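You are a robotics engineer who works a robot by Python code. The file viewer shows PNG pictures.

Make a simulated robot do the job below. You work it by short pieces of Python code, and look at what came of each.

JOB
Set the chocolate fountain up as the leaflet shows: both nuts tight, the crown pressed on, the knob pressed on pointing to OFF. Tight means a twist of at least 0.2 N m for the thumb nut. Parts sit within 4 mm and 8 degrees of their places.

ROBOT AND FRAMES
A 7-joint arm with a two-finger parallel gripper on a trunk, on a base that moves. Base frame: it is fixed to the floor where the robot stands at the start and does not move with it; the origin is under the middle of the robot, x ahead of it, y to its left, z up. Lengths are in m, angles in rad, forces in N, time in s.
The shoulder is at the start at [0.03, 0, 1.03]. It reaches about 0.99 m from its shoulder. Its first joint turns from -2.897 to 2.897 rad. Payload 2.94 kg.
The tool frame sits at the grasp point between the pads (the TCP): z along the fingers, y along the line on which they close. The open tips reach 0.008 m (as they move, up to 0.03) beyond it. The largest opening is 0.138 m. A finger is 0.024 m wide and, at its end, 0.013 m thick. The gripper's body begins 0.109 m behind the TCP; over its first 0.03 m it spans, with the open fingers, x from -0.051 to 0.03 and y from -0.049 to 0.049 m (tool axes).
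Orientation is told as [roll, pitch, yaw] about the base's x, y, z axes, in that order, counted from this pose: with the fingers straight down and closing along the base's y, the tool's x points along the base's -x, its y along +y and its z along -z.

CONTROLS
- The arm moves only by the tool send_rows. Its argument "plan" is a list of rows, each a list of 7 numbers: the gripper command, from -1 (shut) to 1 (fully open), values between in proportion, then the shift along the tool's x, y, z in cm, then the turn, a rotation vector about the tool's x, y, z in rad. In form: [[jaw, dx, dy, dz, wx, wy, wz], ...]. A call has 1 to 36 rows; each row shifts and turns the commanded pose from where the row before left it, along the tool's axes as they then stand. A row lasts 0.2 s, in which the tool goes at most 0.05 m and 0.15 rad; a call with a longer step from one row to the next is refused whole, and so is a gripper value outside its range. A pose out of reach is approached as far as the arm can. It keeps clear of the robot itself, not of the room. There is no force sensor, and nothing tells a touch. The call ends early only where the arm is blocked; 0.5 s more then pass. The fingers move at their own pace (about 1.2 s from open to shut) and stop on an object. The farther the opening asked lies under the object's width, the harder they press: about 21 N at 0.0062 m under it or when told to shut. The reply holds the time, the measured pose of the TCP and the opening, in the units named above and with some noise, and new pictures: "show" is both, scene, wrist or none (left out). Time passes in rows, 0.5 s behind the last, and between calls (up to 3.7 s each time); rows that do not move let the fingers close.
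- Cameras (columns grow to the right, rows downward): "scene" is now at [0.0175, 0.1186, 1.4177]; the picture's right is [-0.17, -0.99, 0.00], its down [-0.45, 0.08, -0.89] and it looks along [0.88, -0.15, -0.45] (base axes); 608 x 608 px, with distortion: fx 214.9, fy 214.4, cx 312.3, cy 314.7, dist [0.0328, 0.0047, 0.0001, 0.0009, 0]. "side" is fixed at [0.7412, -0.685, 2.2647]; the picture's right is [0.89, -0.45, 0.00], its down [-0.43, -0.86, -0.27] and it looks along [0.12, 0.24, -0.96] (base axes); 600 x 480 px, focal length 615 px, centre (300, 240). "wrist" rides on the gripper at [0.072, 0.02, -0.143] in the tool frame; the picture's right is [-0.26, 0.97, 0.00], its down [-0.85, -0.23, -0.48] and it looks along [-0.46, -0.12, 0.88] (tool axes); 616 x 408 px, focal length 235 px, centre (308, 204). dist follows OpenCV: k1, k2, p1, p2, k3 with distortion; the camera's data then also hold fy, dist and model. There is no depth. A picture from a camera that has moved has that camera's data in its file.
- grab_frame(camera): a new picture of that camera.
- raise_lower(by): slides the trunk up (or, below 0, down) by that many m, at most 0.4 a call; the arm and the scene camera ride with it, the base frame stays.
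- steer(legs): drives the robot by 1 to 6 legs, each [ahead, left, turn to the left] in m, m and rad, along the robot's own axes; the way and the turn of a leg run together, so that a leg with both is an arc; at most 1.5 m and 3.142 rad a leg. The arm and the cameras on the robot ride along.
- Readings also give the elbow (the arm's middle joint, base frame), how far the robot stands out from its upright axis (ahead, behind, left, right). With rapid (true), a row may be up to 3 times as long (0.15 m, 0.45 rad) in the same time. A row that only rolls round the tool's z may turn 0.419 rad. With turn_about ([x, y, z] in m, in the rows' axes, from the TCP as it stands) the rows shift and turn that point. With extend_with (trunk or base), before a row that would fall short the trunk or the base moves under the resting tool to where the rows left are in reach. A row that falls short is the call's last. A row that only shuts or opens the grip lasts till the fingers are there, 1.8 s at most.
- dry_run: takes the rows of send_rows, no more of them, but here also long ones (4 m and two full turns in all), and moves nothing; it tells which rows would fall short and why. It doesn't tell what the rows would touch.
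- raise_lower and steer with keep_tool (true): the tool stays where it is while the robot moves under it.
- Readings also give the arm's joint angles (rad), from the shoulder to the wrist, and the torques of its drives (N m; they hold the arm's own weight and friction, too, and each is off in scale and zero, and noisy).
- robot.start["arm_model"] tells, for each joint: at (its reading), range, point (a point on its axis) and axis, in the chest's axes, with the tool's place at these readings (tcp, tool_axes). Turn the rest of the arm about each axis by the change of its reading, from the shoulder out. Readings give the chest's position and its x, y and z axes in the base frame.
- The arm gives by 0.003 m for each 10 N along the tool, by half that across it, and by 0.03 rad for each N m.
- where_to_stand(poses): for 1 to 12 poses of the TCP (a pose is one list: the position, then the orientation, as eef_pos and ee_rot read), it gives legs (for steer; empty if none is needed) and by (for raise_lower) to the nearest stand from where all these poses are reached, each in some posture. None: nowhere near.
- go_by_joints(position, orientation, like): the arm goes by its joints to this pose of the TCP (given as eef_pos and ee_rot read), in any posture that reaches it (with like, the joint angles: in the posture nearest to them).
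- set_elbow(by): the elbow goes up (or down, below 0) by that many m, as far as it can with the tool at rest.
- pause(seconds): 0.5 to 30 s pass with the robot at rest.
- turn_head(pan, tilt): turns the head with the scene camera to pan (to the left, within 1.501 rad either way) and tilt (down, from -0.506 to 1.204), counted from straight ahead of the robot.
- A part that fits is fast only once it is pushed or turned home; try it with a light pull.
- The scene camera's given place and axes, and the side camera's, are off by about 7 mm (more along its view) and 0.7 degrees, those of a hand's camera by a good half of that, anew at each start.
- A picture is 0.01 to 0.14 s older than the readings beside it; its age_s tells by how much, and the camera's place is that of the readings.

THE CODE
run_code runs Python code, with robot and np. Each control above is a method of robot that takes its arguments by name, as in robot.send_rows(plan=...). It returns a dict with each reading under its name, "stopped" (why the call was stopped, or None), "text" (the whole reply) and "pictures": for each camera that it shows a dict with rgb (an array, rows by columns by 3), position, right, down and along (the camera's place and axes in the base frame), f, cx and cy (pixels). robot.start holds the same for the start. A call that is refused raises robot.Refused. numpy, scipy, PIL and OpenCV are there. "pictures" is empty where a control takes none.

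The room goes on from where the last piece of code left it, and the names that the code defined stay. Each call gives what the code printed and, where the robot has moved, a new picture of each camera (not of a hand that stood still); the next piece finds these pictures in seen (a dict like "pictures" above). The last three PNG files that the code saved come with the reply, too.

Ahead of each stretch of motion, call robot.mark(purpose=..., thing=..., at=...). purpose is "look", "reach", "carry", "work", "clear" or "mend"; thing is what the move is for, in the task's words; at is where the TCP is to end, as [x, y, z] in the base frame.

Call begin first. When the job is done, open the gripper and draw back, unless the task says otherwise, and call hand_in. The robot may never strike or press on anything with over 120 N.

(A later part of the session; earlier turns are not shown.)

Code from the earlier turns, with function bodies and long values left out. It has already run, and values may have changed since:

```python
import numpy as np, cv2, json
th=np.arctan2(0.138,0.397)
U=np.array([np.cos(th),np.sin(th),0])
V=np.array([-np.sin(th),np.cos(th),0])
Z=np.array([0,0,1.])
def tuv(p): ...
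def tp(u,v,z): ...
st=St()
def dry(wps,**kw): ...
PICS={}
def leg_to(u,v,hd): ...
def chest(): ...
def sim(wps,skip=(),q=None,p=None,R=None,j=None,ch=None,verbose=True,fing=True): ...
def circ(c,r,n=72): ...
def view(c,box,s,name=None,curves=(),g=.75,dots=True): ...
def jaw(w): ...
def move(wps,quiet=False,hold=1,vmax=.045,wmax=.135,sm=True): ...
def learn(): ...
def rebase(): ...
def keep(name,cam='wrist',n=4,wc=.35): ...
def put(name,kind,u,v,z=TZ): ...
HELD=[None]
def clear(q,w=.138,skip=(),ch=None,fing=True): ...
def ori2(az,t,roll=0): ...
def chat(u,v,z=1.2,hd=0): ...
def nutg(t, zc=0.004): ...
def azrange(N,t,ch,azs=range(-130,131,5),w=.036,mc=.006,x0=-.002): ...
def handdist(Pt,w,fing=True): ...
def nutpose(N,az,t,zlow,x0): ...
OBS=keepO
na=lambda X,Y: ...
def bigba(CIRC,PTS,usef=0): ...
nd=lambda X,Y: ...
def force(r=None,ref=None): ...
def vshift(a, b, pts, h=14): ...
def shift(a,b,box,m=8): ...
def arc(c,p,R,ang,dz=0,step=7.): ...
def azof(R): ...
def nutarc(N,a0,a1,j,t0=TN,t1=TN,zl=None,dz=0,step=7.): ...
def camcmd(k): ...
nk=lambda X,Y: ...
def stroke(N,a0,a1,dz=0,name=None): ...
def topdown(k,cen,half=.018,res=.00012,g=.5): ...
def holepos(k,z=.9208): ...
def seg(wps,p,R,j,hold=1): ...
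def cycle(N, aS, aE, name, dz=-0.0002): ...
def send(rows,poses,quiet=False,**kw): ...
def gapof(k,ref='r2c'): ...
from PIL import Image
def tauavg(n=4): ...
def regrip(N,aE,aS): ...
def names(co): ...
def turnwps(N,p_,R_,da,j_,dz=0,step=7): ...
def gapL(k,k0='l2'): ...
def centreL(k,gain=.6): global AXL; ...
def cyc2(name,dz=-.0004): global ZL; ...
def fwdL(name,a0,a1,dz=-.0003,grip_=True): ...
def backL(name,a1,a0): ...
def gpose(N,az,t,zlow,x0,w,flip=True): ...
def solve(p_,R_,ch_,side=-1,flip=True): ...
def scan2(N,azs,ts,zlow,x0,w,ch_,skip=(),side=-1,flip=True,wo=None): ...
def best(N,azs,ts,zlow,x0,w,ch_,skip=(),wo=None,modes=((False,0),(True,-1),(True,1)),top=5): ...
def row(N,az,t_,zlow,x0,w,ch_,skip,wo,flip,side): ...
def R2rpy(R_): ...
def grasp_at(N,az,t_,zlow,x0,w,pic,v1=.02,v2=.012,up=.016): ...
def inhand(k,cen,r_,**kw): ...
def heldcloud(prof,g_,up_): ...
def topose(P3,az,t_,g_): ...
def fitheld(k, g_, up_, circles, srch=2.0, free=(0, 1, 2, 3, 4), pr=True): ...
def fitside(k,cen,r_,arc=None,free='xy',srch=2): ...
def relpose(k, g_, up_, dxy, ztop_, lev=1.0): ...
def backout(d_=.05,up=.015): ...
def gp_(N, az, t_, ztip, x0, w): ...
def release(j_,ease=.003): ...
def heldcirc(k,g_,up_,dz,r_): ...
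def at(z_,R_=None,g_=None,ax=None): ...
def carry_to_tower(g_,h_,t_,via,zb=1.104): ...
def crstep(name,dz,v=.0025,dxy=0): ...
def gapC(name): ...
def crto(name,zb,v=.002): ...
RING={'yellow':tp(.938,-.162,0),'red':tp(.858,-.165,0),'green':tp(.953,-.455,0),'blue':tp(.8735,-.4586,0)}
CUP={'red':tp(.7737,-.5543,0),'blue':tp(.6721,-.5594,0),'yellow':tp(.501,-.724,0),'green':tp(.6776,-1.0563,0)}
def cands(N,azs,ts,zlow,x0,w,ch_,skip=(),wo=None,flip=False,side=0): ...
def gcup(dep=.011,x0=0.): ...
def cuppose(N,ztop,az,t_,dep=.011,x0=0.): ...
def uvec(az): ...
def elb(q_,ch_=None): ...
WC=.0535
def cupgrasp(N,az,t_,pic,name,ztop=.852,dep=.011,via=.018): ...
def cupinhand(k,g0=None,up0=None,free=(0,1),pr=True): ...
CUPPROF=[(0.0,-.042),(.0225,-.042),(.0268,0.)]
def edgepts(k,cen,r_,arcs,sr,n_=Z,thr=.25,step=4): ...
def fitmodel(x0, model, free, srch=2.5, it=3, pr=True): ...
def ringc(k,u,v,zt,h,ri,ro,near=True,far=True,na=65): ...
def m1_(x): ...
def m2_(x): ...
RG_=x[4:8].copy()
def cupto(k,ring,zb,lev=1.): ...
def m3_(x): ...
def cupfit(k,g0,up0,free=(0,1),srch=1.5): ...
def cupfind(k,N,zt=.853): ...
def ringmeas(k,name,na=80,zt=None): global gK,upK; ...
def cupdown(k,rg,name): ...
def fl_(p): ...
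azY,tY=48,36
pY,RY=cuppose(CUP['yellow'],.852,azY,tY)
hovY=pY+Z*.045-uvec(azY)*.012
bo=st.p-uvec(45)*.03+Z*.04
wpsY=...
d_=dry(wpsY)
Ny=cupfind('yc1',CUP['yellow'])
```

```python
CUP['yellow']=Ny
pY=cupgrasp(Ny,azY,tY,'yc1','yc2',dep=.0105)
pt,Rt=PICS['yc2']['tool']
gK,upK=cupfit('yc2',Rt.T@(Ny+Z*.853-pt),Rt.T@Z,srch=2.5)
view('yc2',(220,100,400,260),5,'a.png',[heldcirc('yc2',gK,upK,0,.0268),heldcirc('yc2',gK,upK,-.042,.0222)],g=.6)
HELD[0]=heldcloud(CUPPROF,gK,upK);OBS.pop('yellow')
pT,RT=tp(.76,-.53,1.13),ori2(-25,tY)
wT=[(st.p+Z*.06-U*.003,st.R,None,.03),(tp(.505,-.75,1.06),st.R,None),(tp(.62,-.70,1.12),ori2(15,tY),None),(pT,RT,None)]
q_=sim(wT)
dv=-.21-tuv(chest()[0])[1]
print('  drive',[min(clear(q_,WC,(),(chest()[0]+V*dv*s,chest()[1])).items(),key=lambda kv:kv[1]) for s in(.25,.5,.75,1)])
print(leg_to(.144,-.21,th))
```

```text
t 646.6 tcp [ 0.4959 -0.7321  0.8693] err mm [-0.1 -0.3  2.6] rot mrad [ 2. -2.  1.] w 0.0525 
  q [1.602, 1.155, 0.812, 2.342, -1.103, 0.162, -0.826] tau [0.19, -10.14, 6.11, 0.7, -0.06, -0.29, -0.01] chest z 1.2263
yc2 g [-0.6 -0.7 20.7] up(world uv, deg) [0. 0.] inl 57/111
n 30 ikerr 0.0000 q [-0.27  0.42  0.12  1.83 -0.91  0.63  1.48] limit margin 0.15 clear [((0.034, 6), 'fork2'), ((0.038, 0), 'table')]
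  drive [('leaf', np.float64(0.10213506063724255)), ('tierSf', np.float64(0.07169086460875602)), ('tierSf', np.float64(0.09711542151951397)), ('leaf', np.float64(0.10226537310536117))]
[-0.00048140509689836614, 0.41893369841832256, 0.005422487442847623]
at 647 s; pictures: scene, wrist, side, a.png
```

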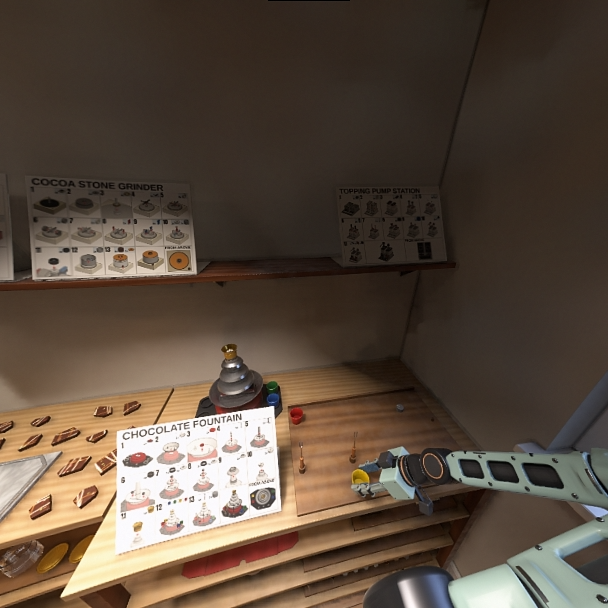

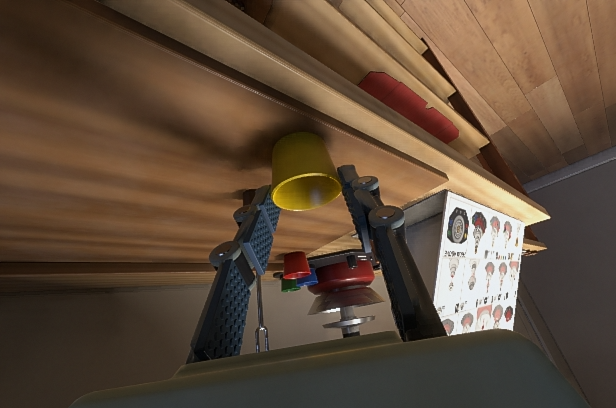

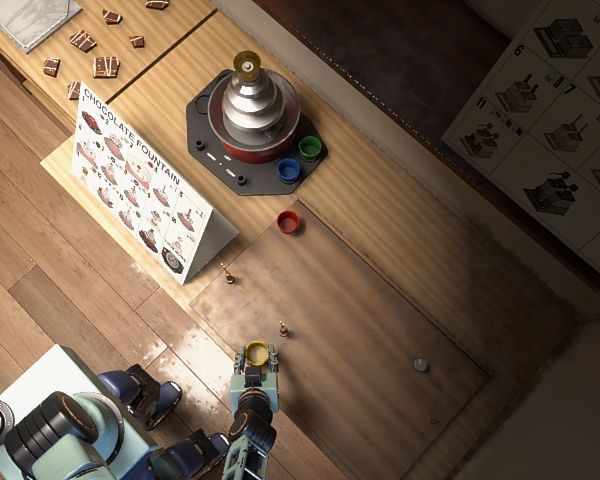

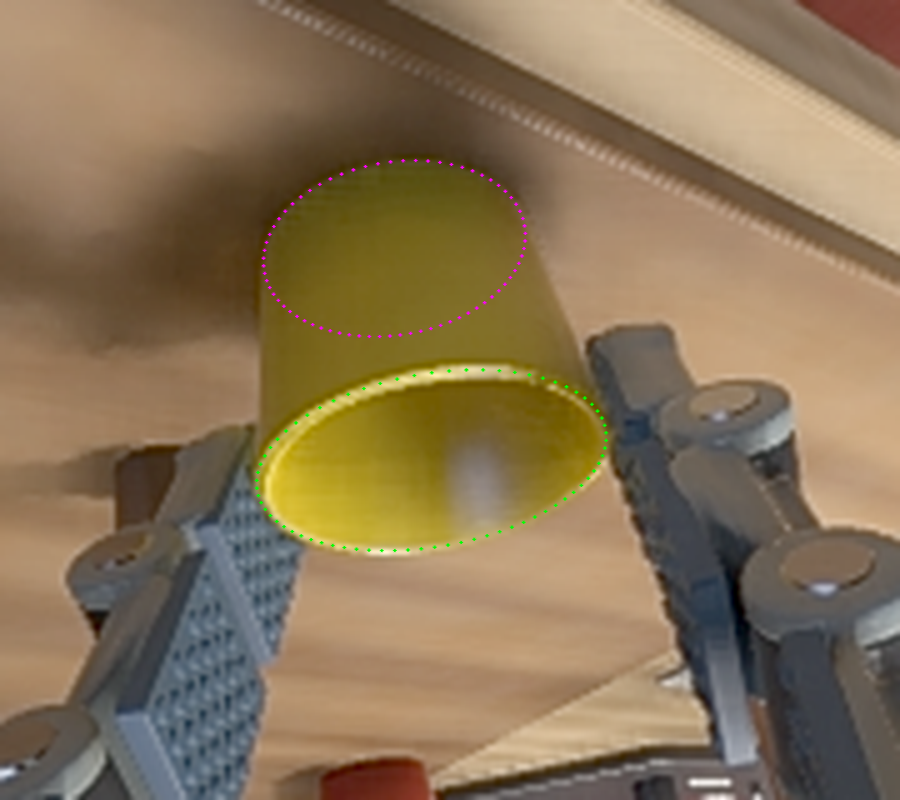

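```python
pP,RP=topose(RING['yellow']+Z*.8533,-47,tY,gK)
robot.mark(purpose='carry',thing='yellow cup',at=[float(x) for x in pP])
move(wT)
r=robot.steer(legs=[leg_to(.143,-.21,th)]);st.last=r;print(r['stopped'],r['robot x, y, heading'],tuv(np.array(r['chest position'])))
rebase();print(tuv(st.p),azof(st.R),r['width'])
keep('yc3',n=6)
view('yc3',(0,0,616,408),2,'a.png',[circ(RING['red']+Z*.821,.028),circ(RING['yellow']+Z*.821,.028),heldcirc('yc3',gK,upK,0,.0268)],g=.6);
```

```text
t 651.3 tcp [ 0.7583 -0.53    1.1309] err mm [-1.7 -0.   0.9] rot mrad [-4.  4.  1.] w 0.0525 
  q [0.0, 0.449, 0.461, 1.829, -1.072, 0.738, 1.576] tau [0.13, -14.35, 1.53, -6.97, -0.9, 0.26, 0.09] chest z 1.2258
None [0.2015, -0.1484, 0.328] [ 0.144  -0.2122  1.2257]
[ 0.7577 -0.1136  1.1312] -25.06980933322005 0.0525
at 656 s; pictures: scene, wrist, side, a.png
```

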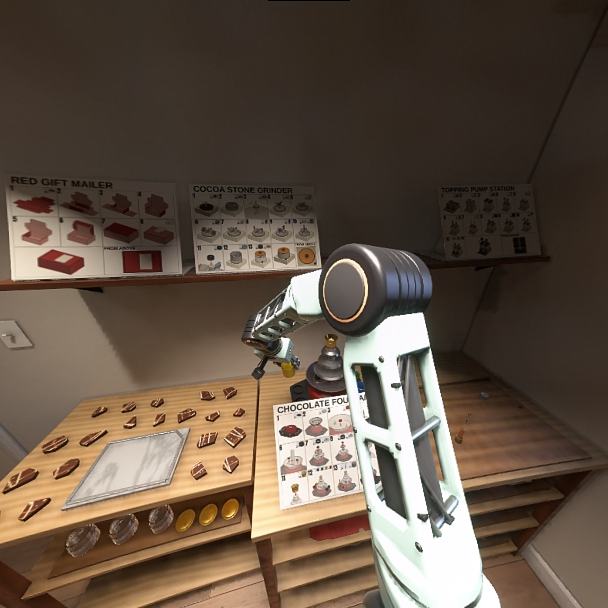

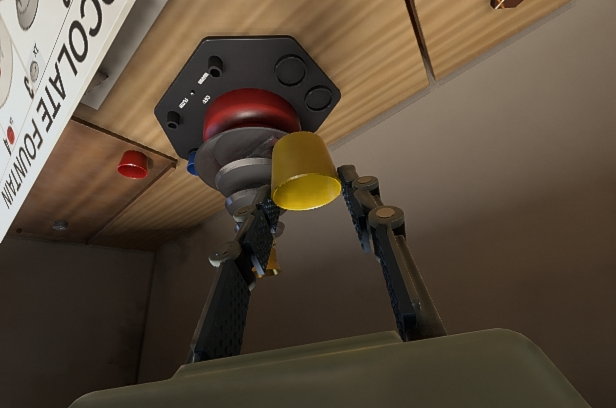

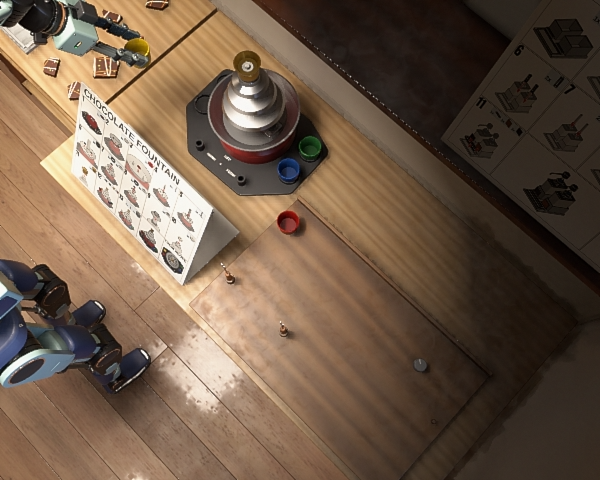

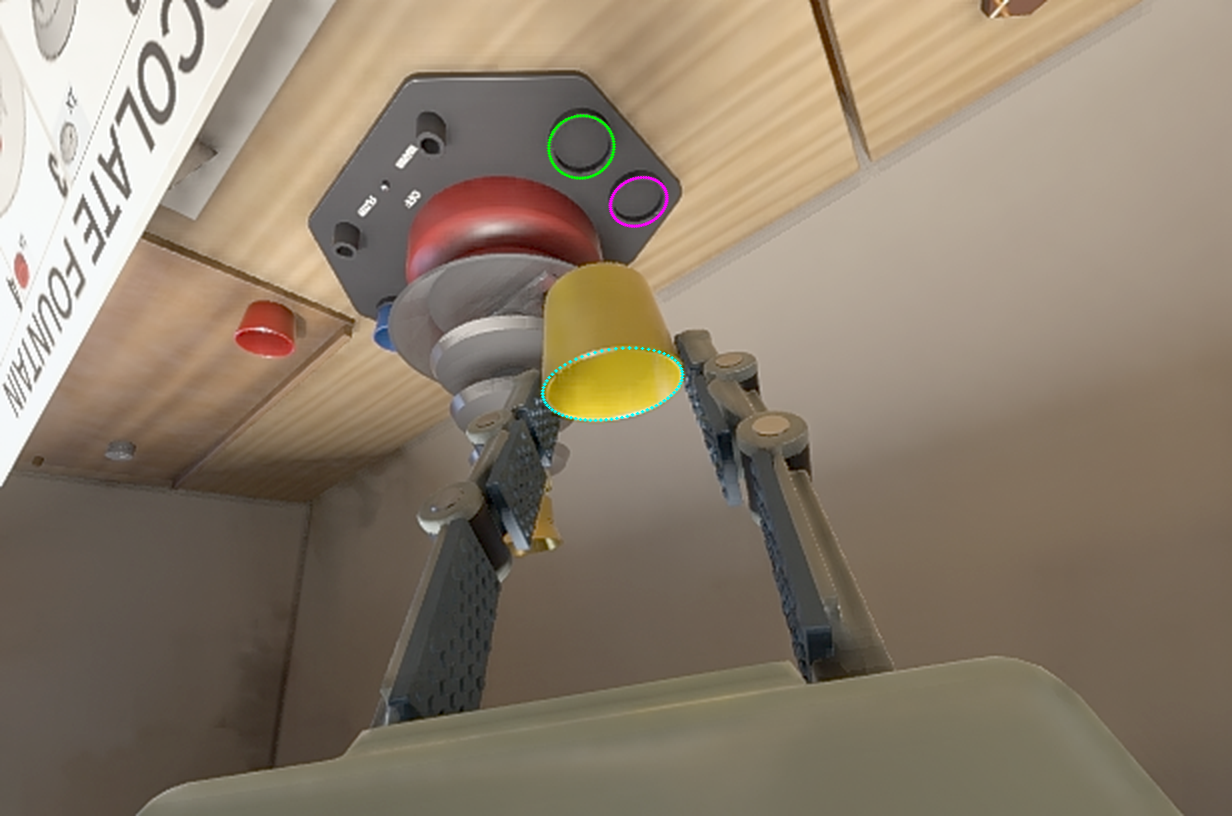

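```python
def mL_(x): return ringc('yc3',x[0],x[1],*RG_)+ringc('yc3',x[2],x[3],*RG_)
xL=fitmodel([*tuv(RING['red'])[:2],*tuv(RING['yellow'])[:2]],mL_,[0,1,2,3],srch=1.5);print(tuv(RING['red']),tuv(RING['yellow']))
for azP in(-45,-48,-51):
    pP,RP=topose(RING['yellow']+Z*.8533,azP,tY,gK)
    pre=pP+Z*.022-uvec(-75)*.005
    w_=[(tp(.835,-.085,1.05),ori2(-40,tY),None),(pP+Z*.065-uvec(-70)*.06,RP,None),(pre,RP,None,.015)]
    q_=sim(w_);sim([(pP,RP,None),(pP,RP,jaw(.066))],q=q_,p=pre,R=RP)
```

```text
[ 0.8574 -0.1669  0.9371 -0.1631] inl 224/235
[ 0.8582 -0.1681  0.    ] [ 0.9386 -0.1635  0.    ]
n 18 ikerr 0.0000 q [-0.15  1.34  0.3   0.85 -1.13  0.9   1.67] limit margin 0.72 clear [((0.017, 17), 'bowl'), ((0.026, 17), 'motor'), ((0.043, 17), 'table'), ((0.048, 17), 'flange'), ((0.056, 17), 'nut2'), ((0.057, 17), 'studL')]
n 3 ikerr 0.0000 q [-0.15  1.39  0.3   0.81 -1.14  0.88  1.67] limit margin 0.67 clear [((0.012, 2), 'motor'), ((0.017, 2), 'bowl'), ((0.021, 2), 'table'), ((0.041, 2), 'flange'), ((0.047, 2), 'studL'), ((0.05, 2), 'nut2')]
n 18 ikerr 0.0000 q [-0.17  1.37  0.31  0.77 -1.1   0.96  1.67] limit margin 0.69 clear [((0.018, 17), 'bowl'), ((0.026, 17), 'motor'), ((0.043, 17), 'table'), ((0.049, 17), 'flange'), ((0.057, 17), 'studL'), ((0.058, 17), 'nut2')]
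n 3 ikerr 0.0000 q [-0.16  1.42  0.3   0.73 -1.11  0.94  1.67] limit margin 0.64 clear [((0.013, 2), 'motor'), ((0.019, 2), 'bowl'), ((0.021, 2), 'table'), ((0.043, 2), 'flange'), ((0.049, 2), 'studL'), ((0.052, 2), 'nut2')]
n 18 ikerr 0.0000 q [-0.18  1.41  0.31  0.69 -1.08  1.01  1.67] limit margin 0.65 clear [((0.02, 17), 'bowl'), ((0.027, 17), 'motor'), ((0.043, 17), 'table'), ((0.05, 17), 'flange'), ((0.058, 17), 'studL'), ((0.059, 17), 'nut2')]
n 3 ikerr 0.0000 q [-0.18  1.47  0.31  0.64 -1.08  1.    1.66] limit margin 0.59 clear [((0.015, 2), 'motor'), ((0.021, 2), 'table'), ((0.022, 2), 'bowl'), ((0.045, 2), 'flange'), ((0.051, 2), 'studL'), ((0.055, 2), 'nut2')]
at 656 s; pictures: none, as the robot has not moved
```

```python
azP=-48
RING['yellow']=tp(.938,-.1633,0);RING['red']=tp(.8578,-.1675,0)
pP,RP=topose(RING['yellow']+Z*.8533,azP,tY,gK)
pre=pP+Z*.021-uvec(-75)*.003
w_=[(tp(.835,-.085,1.05),ori2(-40,tY),None),(pP+Z*.065-uvec(-70)*.06,RP,None),(pre,RP,None,.015)]
move(w_);learn()
keep('yc4',n=6,wc=0)
rg=ringmeas('yc4','yellow')
def mL_(x): return ringc('yc4',x[0],x[1],x[4],*RG_[1:])+ringc('yc4',x[2],x[3],x[4],*RG_[1:],far=False,na=80)
xL=fitmodel([*tuv(RING['red'])[:2],*tuv(rg)[:2],RG_[0]],mL_,[0,1,2,3,4],srch=2.);print(np.hypot(*(xL[2:4]-xL[:2])))
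```

```text
t 658.6 tcp [ 0.9307 -0.1506  0.8894] err mm [ 1.4 -0.1 -1.3] rot mrad [-1. -3.  1.] w 0.0525 
  q [-0.168, 1.375, 0.29, 0.773, -1.089, 0.944, 1.667] tau [-0.1, -22.54, 0.79, -7.07, -0.98, 0.37, 0.1] chest z 1.2253
yc4 g [-0.3  0.1 20.4] up(world uv, deg) [-0.04 -0.09] inl 44/106
[ 0.9391 -0.163   0.8209  0.0086  0.0242  0.0278] inl 67/76
cup bottom [ 0.939  -0.1596  0.831 ] ring [ 0.9391 -0.163 ] diff mm [-0.1  3.4]
[ 0.8595 -0.1671  0.9392 -0.1632  0.8207] inl 161/197
0.07978656291009809
at 659 s; pictures: scene, wrist, side, a.png
```

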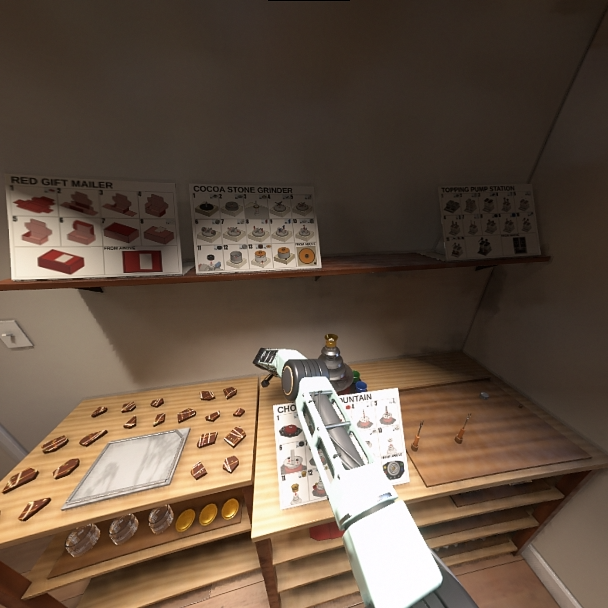

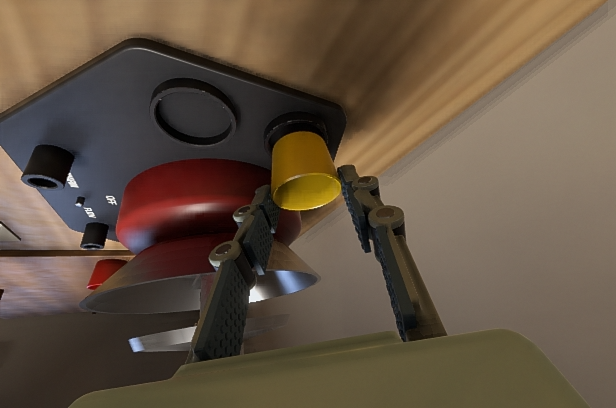

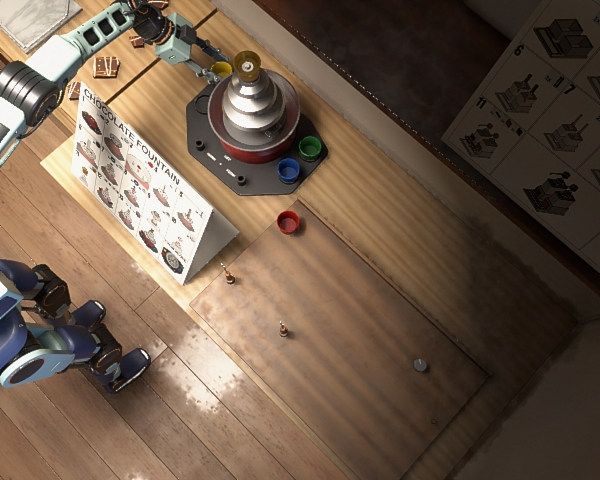

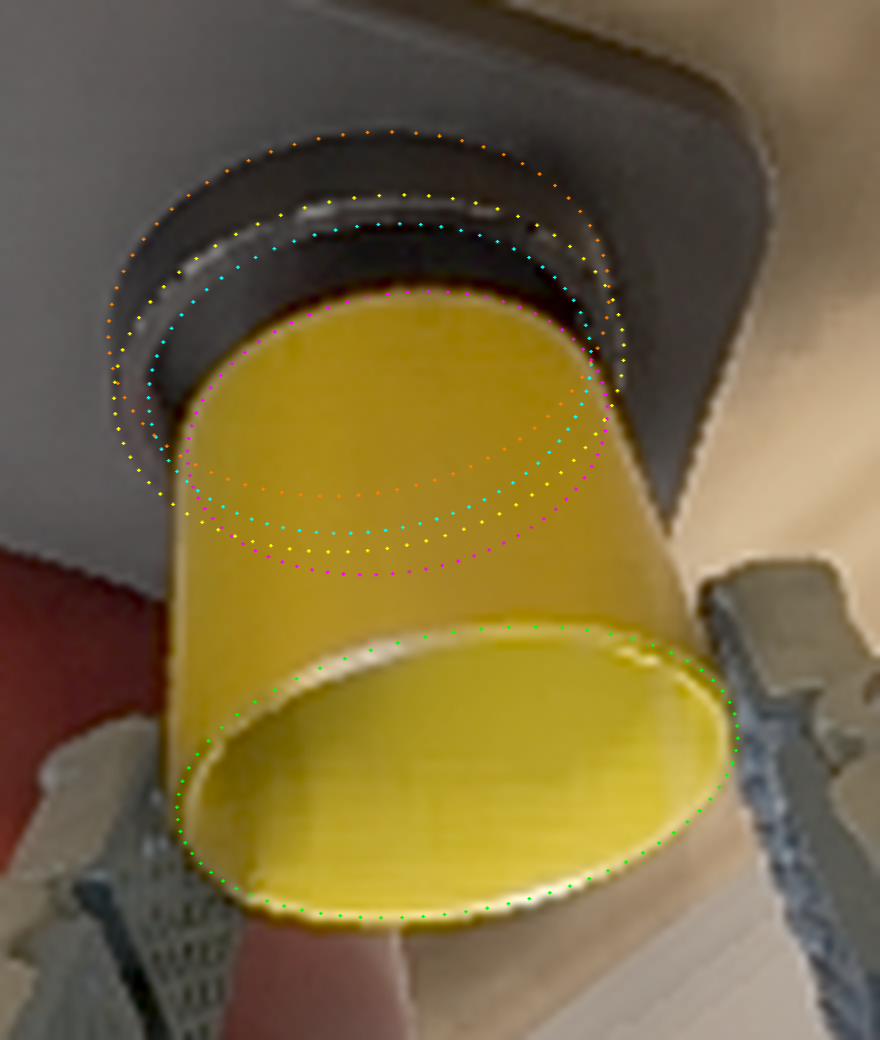

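```python
gK=np.array([-.0005,-.0005,.0206])
RING['yellow']=rg;RING['red']=tp(xL[0],xL[1],0)
cupdown('yc4',rg,'yc5')
```

```text
t 660.1 tcp [ 0.931  -0.1545  0.8693] err mm [ 0.7 -1.2 -0.6] rot mrad [-3. -4.  1.] w 0.0525 
  q [-0.173, 1.419, 0.274, 0.744, -1.094, 0.927, 1.676] tau [-1.22, -21.95, 1.97, -5.81, -0.4, 0.22, 0.05] chest z 1.2253
cup bottom [ 0.9392 -0.1644  0.8111] [ 0.9391 -0.163   0.    ] [-2.28  1.28 -0.44  0.25 -0.03  0.2 ] [0.1816 0.0199]
at 660 s; pictures: scene, wrist, side, a.png
```

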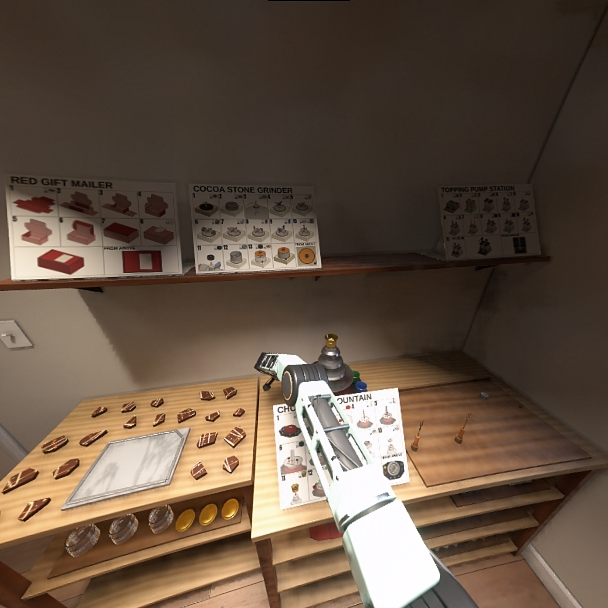

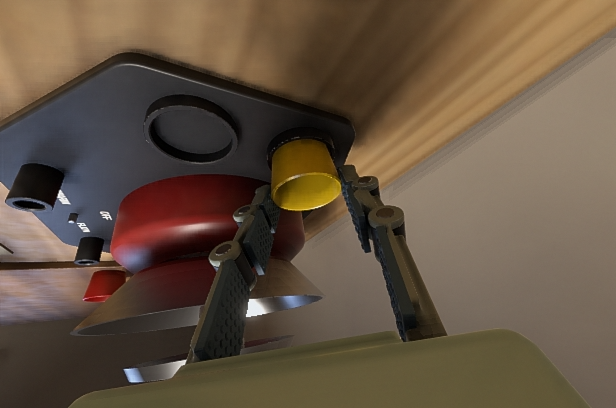

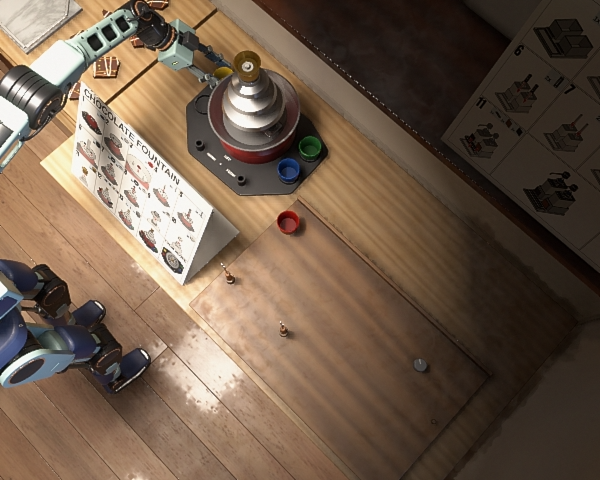

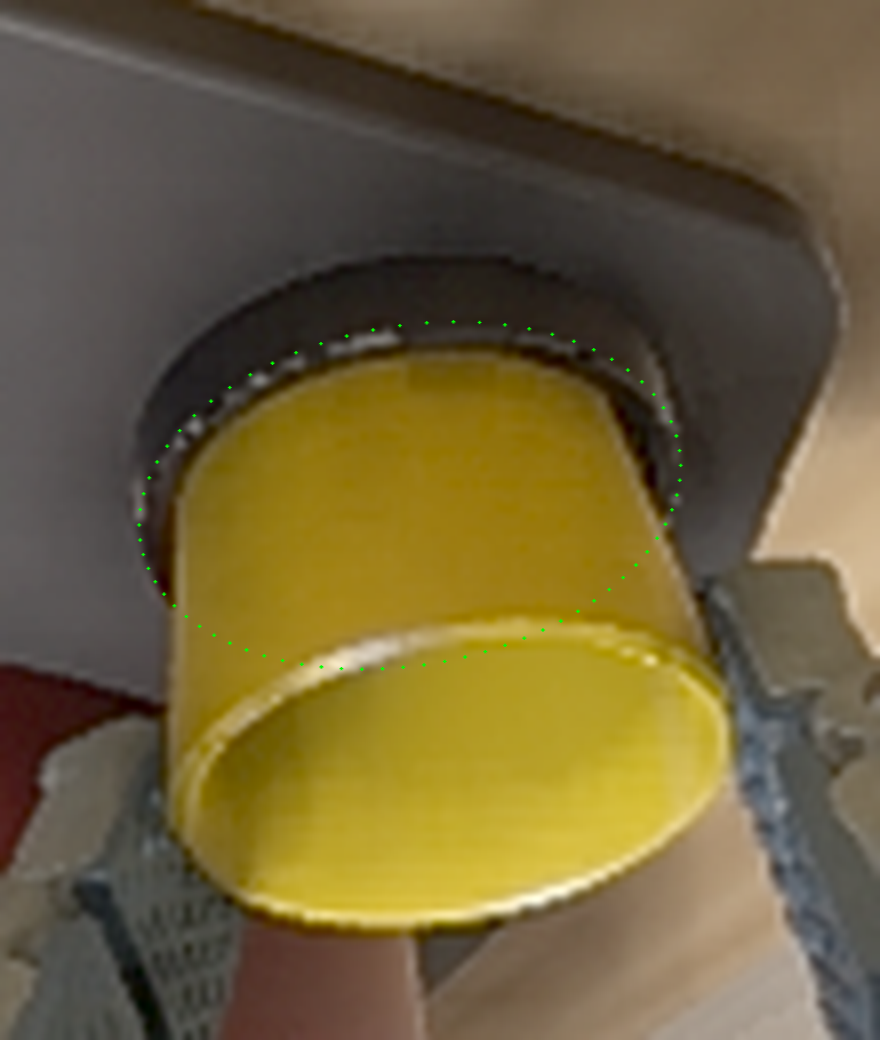

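```python
HELD[0]=None;put('yellowf','cup',*tuv(RING['yellow'])[:2],.8115)
for azR,tR in[(10,17),(15,18),(20,18)]:
    print(azR,tR)
    pR,RR_=cuppose(CUP['red'],.852,azR,tR);hovR=pR+Z*.045-uvec(azR)*.008
    bo=st.p-uvec(-48)*.04+Z*.025
    wpsR=[(bo,st.R,None,.022),(tp(.83,-.125,.99),ori2(-30,26),None),(tp(.785,-.22,1.045),ori2(-10,tR),jaw(.074)),(tp(.78,-.42,1.045),ori2(5,tR),None),(tp(.775,-.54,.99),RR_,None),(hovR,RR_,None,.025)]
    qR=sim(wpsR,j=jaw(.066))
    qR2=sim([(pR,RR_,None)],q=qR,p=hovR,R=RR_,j=jaw(.074))
    HELD[0]=heldcloud(CUPPROF,gcup(),RR_.T@Z)
    pP,RP=cuppose(RING['red'],.8533,-42,tR);pre=pP+Z*.021
    q_=sim([(pR+Z*.07,RR_,None),(tp(.77,-.50,1.02),ori2(10,tR),None),(tp(.775,-.40,1.05),ori2(0,tR),None),(tp(.775,-.23,1.05),ori2(-15,tR),None),(tp(.825,-.14,.97),RP,None),(pre,RP,None),(pP,RP,None),(pP,RP,jaw(.066))],q=qR2,p=pR,R=RR_,j=jaw(WC),skip=('red',))
    HELD[0]=None
```

```text
10 17
n 38 ikerr 0.0000 q [ 1.05  1.24  0.86  1.2  -0.82  0.81 -0.38] limit margin 0.69 clear [((0.007, 0), 'yellowf'), ((0.023, 0), 'motor'), ((0.025, 0), 'bowl'), ((0.025, 32), 'leaf'), ((0.034, 37), 'red'), ((0.047, 37), 'fork1')]
n 3 ikerr 0.0000 q [ 1.01  1.33  0.83  1.14 -0.84  0.77 -0.39] limit margin 0.73 clear [((0.009, 2), 'red'), ((0.039, 2), 'fork1'), ((0.045, 2), 'rim'), ((0.047, 2), 'leaf'), ((0.049, 2), 'table')]
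n 39 ikerr 0.0000 q [ 0.06  1.21  0.43  1.12 -0.89  0.83  1.41] limit margin 0.76 clear [((0.017, 35), 'bowl'), ((0.017, 38), 'yellowf'), ((0.02, 6), 'leaf'), ((0.021, 38), 'table'), ((0.025, 38), 'motor'), ((0.041, 19), 'tierMf')]
15 18
n 38 ikerr 0.0000 q [ 1.07  1.27  0.9   1.19 -0.82  0.83 -0.49] limit margin 0.69 clear [((0.007, 0), 'yellowf'), ((0.023, 0), 'motor'), ((0.024, 31), 'leaf'), ((0.025, 0), 'bowl'), ((0.034, 37), 'red'), ((0.043, 37), 'fork1')]
n 3 ikerr 0.0000 q [ 1.03  1.36  0.87  1.12 -0.84  0.79 -0.5 ] limit margin 0.70 clear [((0.009, 2), 'red'), ((0.035, 2), 'fork1'), ((0.042, 2), 'rim'), ((0.049, 2), 'table'), ((0.051, 2), 'leaf')]
n 39 ikerr 0.0000 q [ 0.05  1.21  0.42  1.14 -0.91  0.81  1.44] limit margin 0.73 clear [((0.017, 38), 'yellowf'), ((0.018, 35), 'bowl'), ((0.021, 38), 'table'), ((0.023, 7), 'leaf'), ((0.025, 38), 'motor'), ((0.04, 0), 'fork1')]
20 18
n 38 ikerr 0.0000 q [ 1.08  1.3   0.93  1.15 -0.82  0.87 -0.61] limit margin 0.69 clear [((0.007, 0), 'yellowf'), ((0.023, 0), 'motor'), ((0.025, 0), 'bowl'), ((0.028, 31), 'leaf'), ((0.034, 37), 'red'), ((0.046, 37), 'fork1')]
n 3 ikerr 0.0000 q [ 1.04  1.38  0.9   1.08 -0.84  0.83 -0.62] limit margin 0.68 clear [((0.009, 2), 'red'), ((0.038, 2), 'rim'), ((0.039, 2), 'fork1'), ((0.049, 2), 'table'), ((0.056, 2), 'leaf')]
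n 39 ikerr 0.0000 q [ 0.05  1.21  0.42  1.14 -0.91  0.81  1.44] limit margin 0.71 clear [((0.017, 38), 'yellowf'), ((0.018, 35), 'bowl'), ((0.021, 38), 'table'), ((0.024, 7), 'leaf'), ((0.025, 38), 'motor'), ((0.041, 19), 'tierMf')]
at 660 s; pictures: none, as the robot has not moved
```

```python
azR,tR=18,18
pR,RR_=cuppose(CUP['red'],.852,azR,tR);hovR=pR+Z*.045-uvec(azR)*.005
bo=st.p-uvec(-48)*.04+Z*.025
wpsR=[(bo,st.R,None,.022),(tp(.83,-.125,.99),ori2(-30,26),None),(tp(.785,-.22,1.045),ori2(-10,tR),jaw(.074)),(tp(.785,-.40,1.045),ori2(5,tR),None),(tp(.79,-.54,.99),RR_,None),(hovR,RR_,None,.022)]
q_=sim(wpsR,j=jaw(.066))
robot.mark(purpose='clear',thing='yellow cup',at=[float(x) for x in bo])
release(jaw(.066),ease=-.0003)
keep('yc6',n=4,wc=0);print(shift(PICS['yc5'],PICS['yc6'],(285,165,330,205)))
robot.mark(purpose='reach',thing='red cup',at=[float(x) for x in pR])
move(wpsR);learn()
keep('rc1',n=6)
Nr=cupfind('rc1',CUP['red'])
```

```text
n 37 ikerr 0.0000 q [ 1.07  1.29  0.92  1.15 -0.82  0.86 -0.56] limit margin 0.69 clear [((0.007, 0), 'yellowf'), ((0.023, 0), 'motor'), ((0.025, 0), 'bowl'), ((0.028, 30), 'leaf'), ((0.034, 36), 'red'), ((0.046, 21), 'tierMf')]
[-1.9461  1.7614]
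t 665.9 tcp [ 0.7642 -0.5576  0.9159] err mm [0.7 0.  1.3] rot mrad [-2.  2.  0.] w 0.0739 
  q [1.058, 1.288, 0.906, 1.141, -0.805, 0.864, -0.567] tau [-0.59, -19.23, 7.3, -4.41, 0.13, -0.08, 0.06] chest z 1.226
[ 0.7743 -0.555   0.853 ] inl 77/98
box (np.int64(248), np.int64(100)) s 8
at 666 s; pictures: scene, wrist, side, a.png
```

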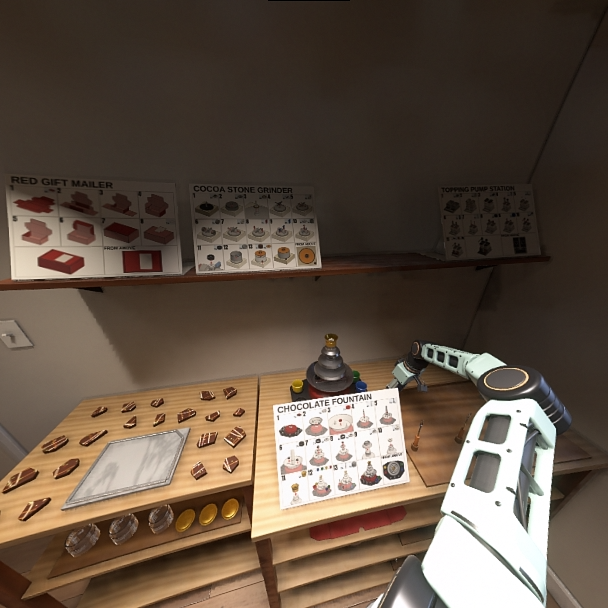

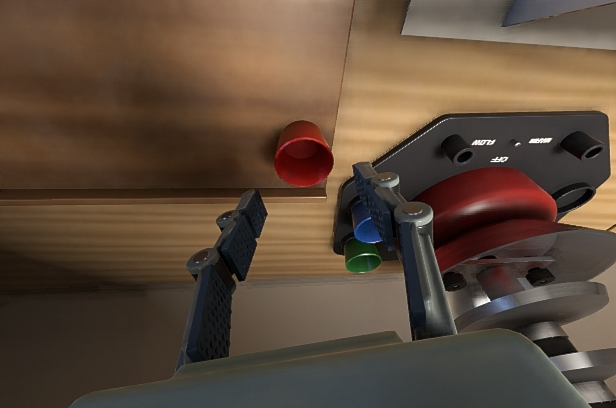

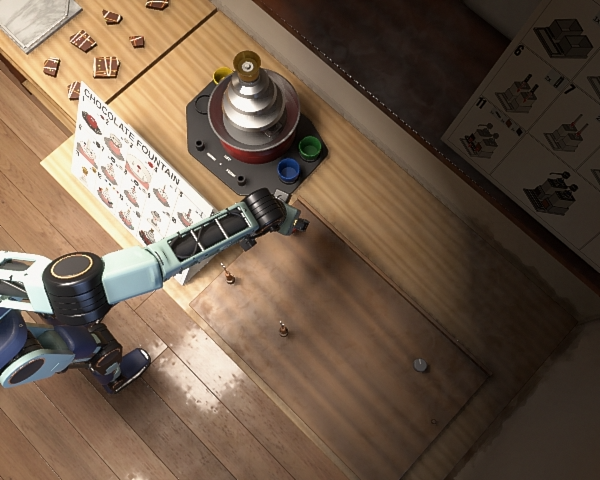

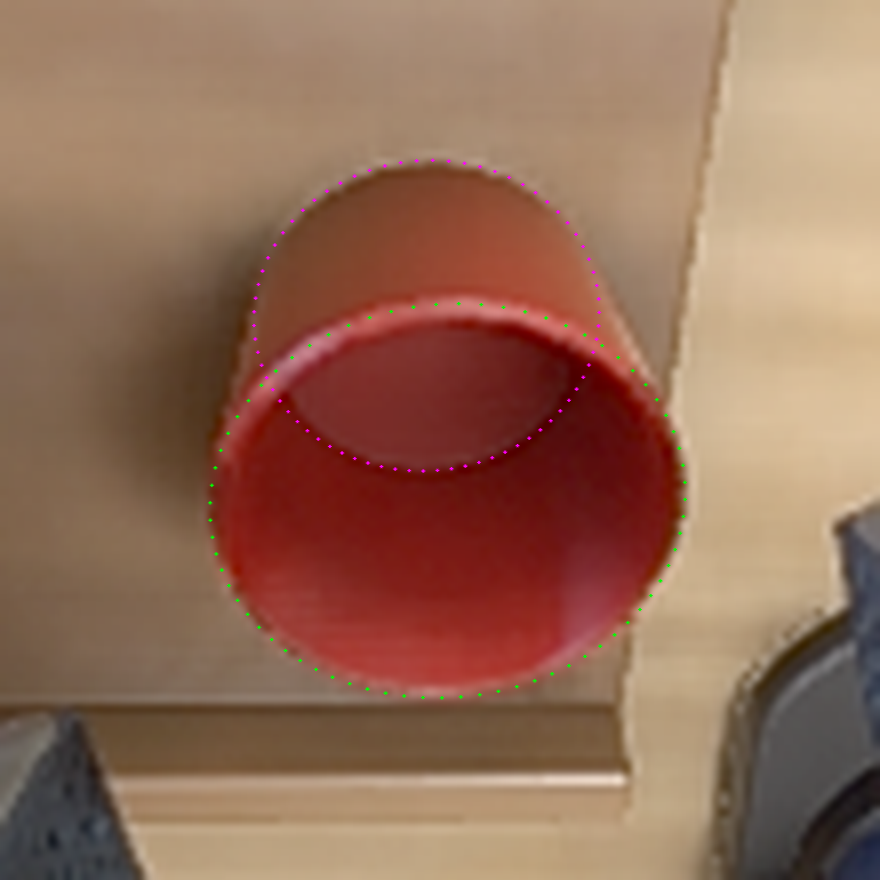

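```python
CUP['red']=Nr
pR=cupgrasp(Nr,azR,tR,'rc1','rc2',dep=.0125)
pt,Rt=PICS['rc2']['tool']
gK,upK=cupfit('rc2',Rt.T@(Nr+Z*.853-pt),Rt.T@Z,srch=2.5)
a_=view('rc2',(240,110,370,240),6,None,[heldcirc('rc2',gK,upK,0,.0268),heldcirc('rc2',gK,upK,-.042,.0222)],g=.6)
b_=view('yc6',(240,100,370,230),6,None,[circ(RING['yellow']+Z*.8533,.0268),circ(RING['yellow']+Z*.821,.0278)],g=.6)
Image.fromarray(np.hstack([a_,b_])).save('a.png')
HELD[0]=heldcloud(CUPPROF,gK,upK);OBS.pop('red')
for azP in(-40,-44):
    pP,RP=topose(RING['red']+Z*.8533,azP,tR,gK);pre=pP+Z*.021
    w_=[(st.p+Z*.06+U*.005,st.R,None,.03),(tp(.79,-.52,1.02),ori2(12,tR),None),(tp(.78,-.40,1.05),ori2(0,tR),None),(tp(.775,-.23,1.05),ori2(-15,tR),None),(tp(.825,-.135,.97),RP,None),(pre,RP,None,.018)]
    q_=sim(w_);sim([(pP,RP,None),(pP,RP,jaw(.066))],q=q_,p=pre,R=RP)
```

```text
t 668.7 tcp [ 0.7688 -0.5561  0.8681] err mm [-0.2  0.4  0.6] rot mrad [-3.  4.  1.] w 0.0529 
  q [1.031, 1.379, 0.888, 1.089, -0.846, 0.82, -0.574] tau [0.03, -20.15, 6.82, -3.67, 0.09, -0.19, 0.09] chest z 1.2262
rc2 g [-2.2 -0.2 16.6] up(world uv, deg) [-0. -0.] inl 85/104
n 37 ikerr 0.0000 q [ 0.07  1.17  0.44  1.17 -0.92  0.82  1.41] limit margin 0.71 clear [((0.02, 36), 'bowl'), ((0.024, 36), 'yellowf'), ((0.028, 36), 'motor'), ((0.038, 20), 'tierMf'), ((0.039, 0), 'rim'), ((0.039, 7), 'leaf')]
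n 3 ikerr 0.0000 q [ 0.06  1.21  0.43  1.15 -0.93  0.8   1.42] limit margin 0.85 clear [((0.02, 1), 'table'), ((0.02, 2), 'yellowf'), ((0.023, 0), 'bowl'), ((0.025, 2), 'motor'), ((0.057, 0), 'flange')]
n 37 ikerr 0.0000 q [ 0.05  1.18  0.43  1.14 -0.9   0.85  1.46] limit margin 0.71 clear [((0.022, 36), 'bowl'), ((0.022, 36), 'yellowf'), ((0.03, 36), 'motor'), ((0.038, 20), 'tierMf'), ((0.039, 0), 'rim'), ((0.039, 7), 'leaf')]
n 3 ikerr 0.0000 q [ 0.04  1.22  0.42  1.12 -0.91  0.83  1.48] limit margin 0.84 clear [((0.018, 2), 'yellowf'), ((0.02, 1), 'table'), ((0.025, 0), 'bowl'), ((0.028, 2), 'motor'), ((0.058, 0), 'flange')]
at 669 s; pictures: scene, wrist, side, a.png
```

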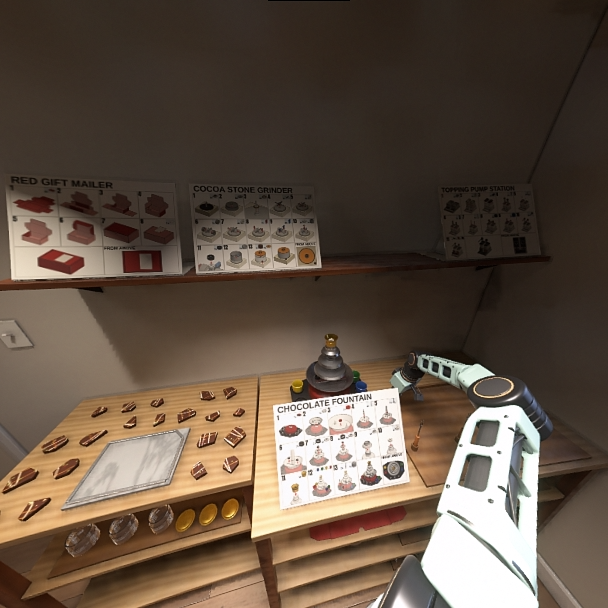

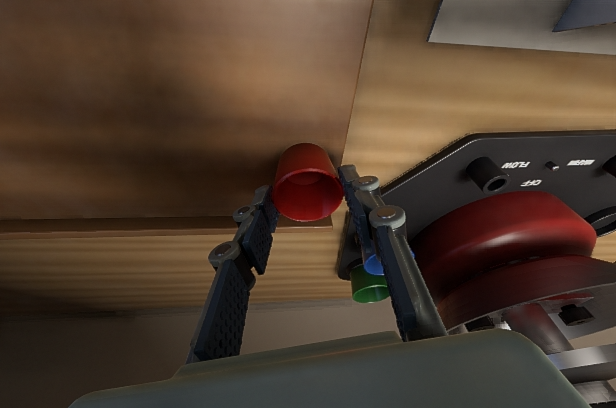

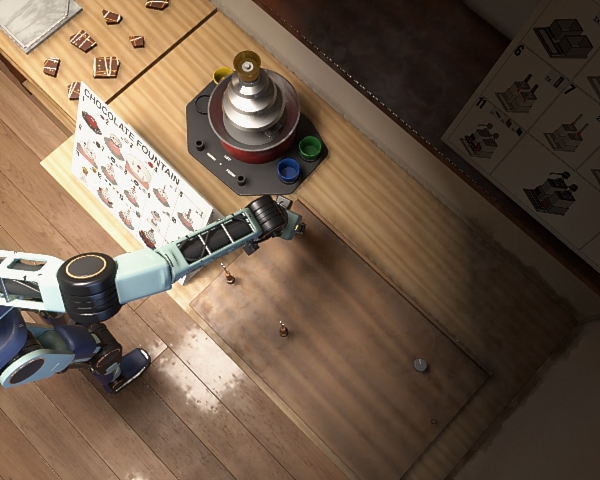

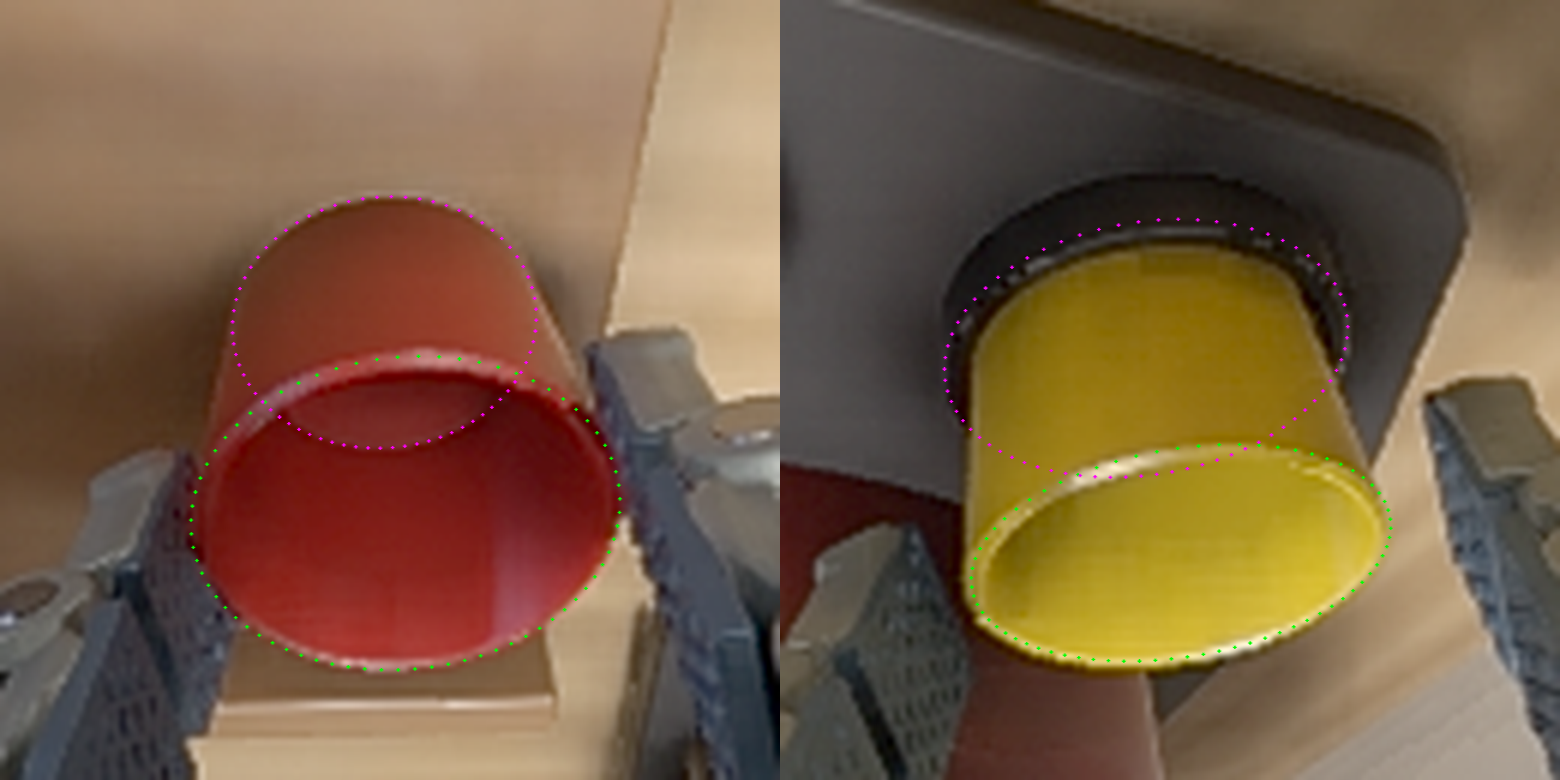

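```python
azP=-41
pP,RP=topose(RING['red']+Z*.8533,azP,tR,gK);pre=pP+Z*.021
w_=[(st.p+Z*.06+U*.005,st.R,None,.03),(tp(.79,-.52,1.02),ori2(12,tR),None),(tp(.78,-.40,1.05),ori2(0,tR),None),(tp(.775,-.23,1.05),ori2(-15,tR),None),(tp(.825,-.135,.97),RP,None),(pre,RP,None,.016)]
robot.mark(purpose='carry',thing='red cup',at=[float(x) for x in pP])
move(w_);learn()
keep('rc3',n=6,wc=0)
rg=ringmeas('rc3','red')
```

```text
t 674.2 tcp [ 0.8532 -0.1619  0.8918] err mm [-1.   0.4  2.4] rot mrad [-0. -4.  2.] w 0.0529 
  q [0.07, 1.162, 0.449, 1.176, -0.927, 0.826, 1.429] tau [0.05, -20.52, 2.99, -5.86, -0.64, 0.06, 0.13] chest z 1.2256
rc3 g [-1.9 -0.1 16.5] up(world uv, deg) [-0.49  0.09] inl 80/105
[ 0.859  -0.1667  0.8209  0.0086  0.0242  0.0278] inl 64/73
cup bottom [ 0.8588 -0.1666  0.8347] ring [ 0.859  -0.1667] diff mm [-0.3  0.2]
at 674 s; pictures: scene, wrist, side, a.png
```

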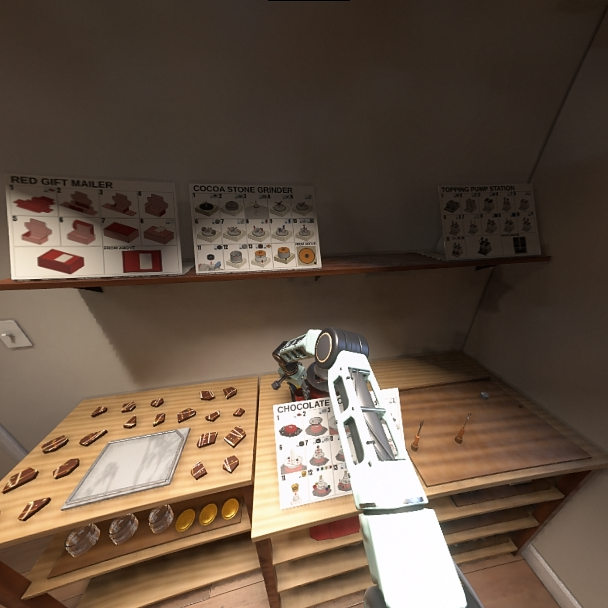

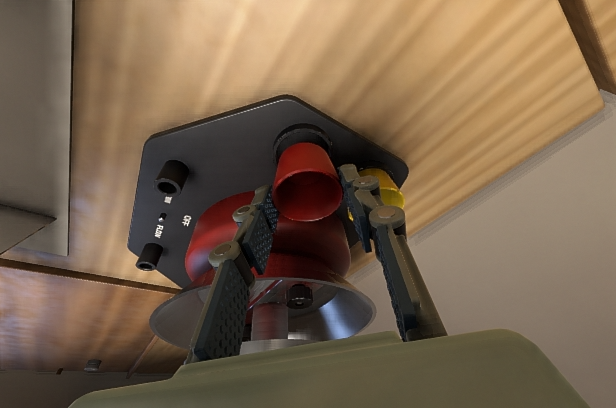

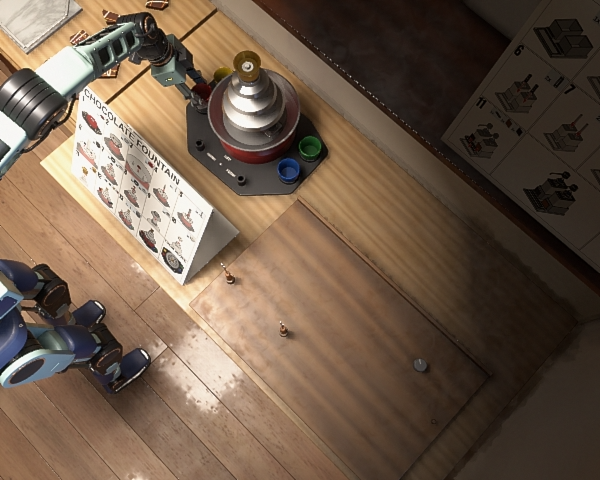

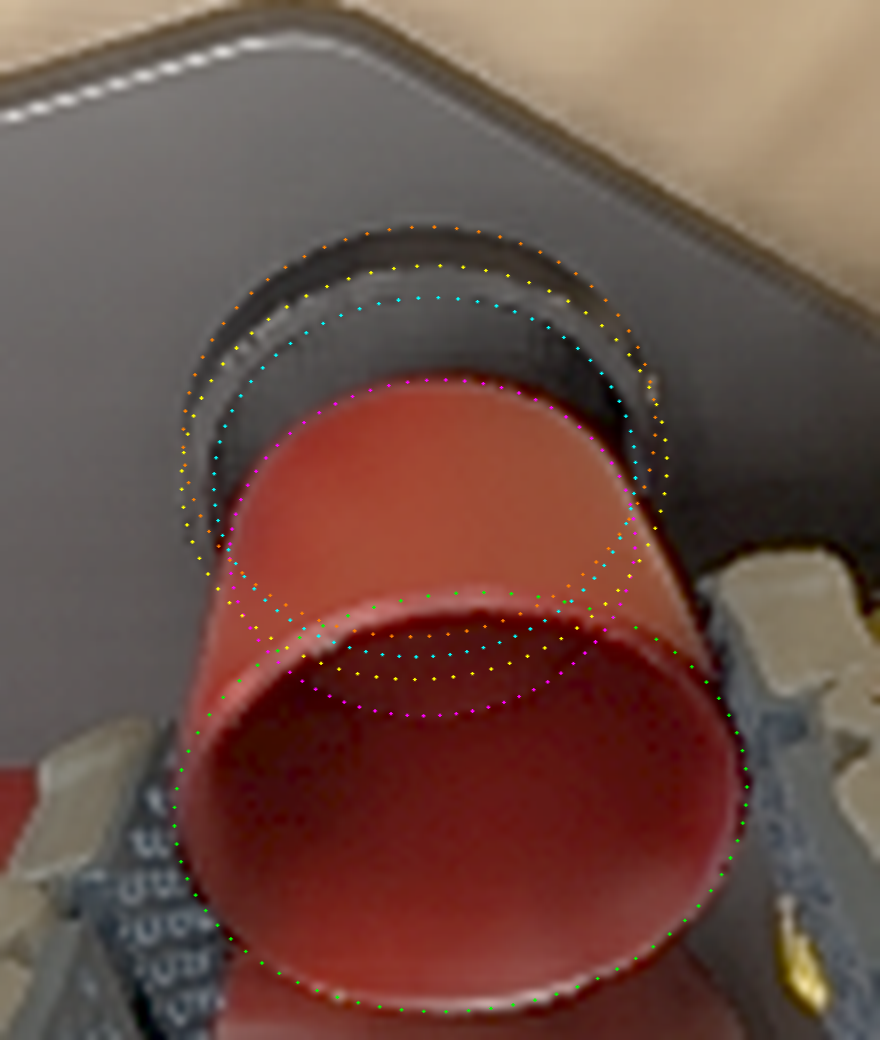

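```python
RING['red']=rg
cupdown('rc3',rg,'rc4')
```

```text
t 675.9 tcp [ 0.8549 -0.1614  0.868 ] err mm [0.2 1.  1.6] rot mrad [-2. -5.  1.] w 0.0529 
  q [0.056, 1.213, 0.435, 1.136, -0.927, 0.813, 1.426] tau [-0.75, -19.12, 3.06, -4.75, -0.34, -0.01, 0.08] chest z 1.2256
cup bottom [ 0.8601 -0.1661  0.8109] [ 0.859  -0.1667  0.    ] [-0.77  0.85 -2.06  0.02 -0.07  0.07] [ 0.1137 -0.1272]
at 676 s; pictures: scene, wrist, side, a.png
```

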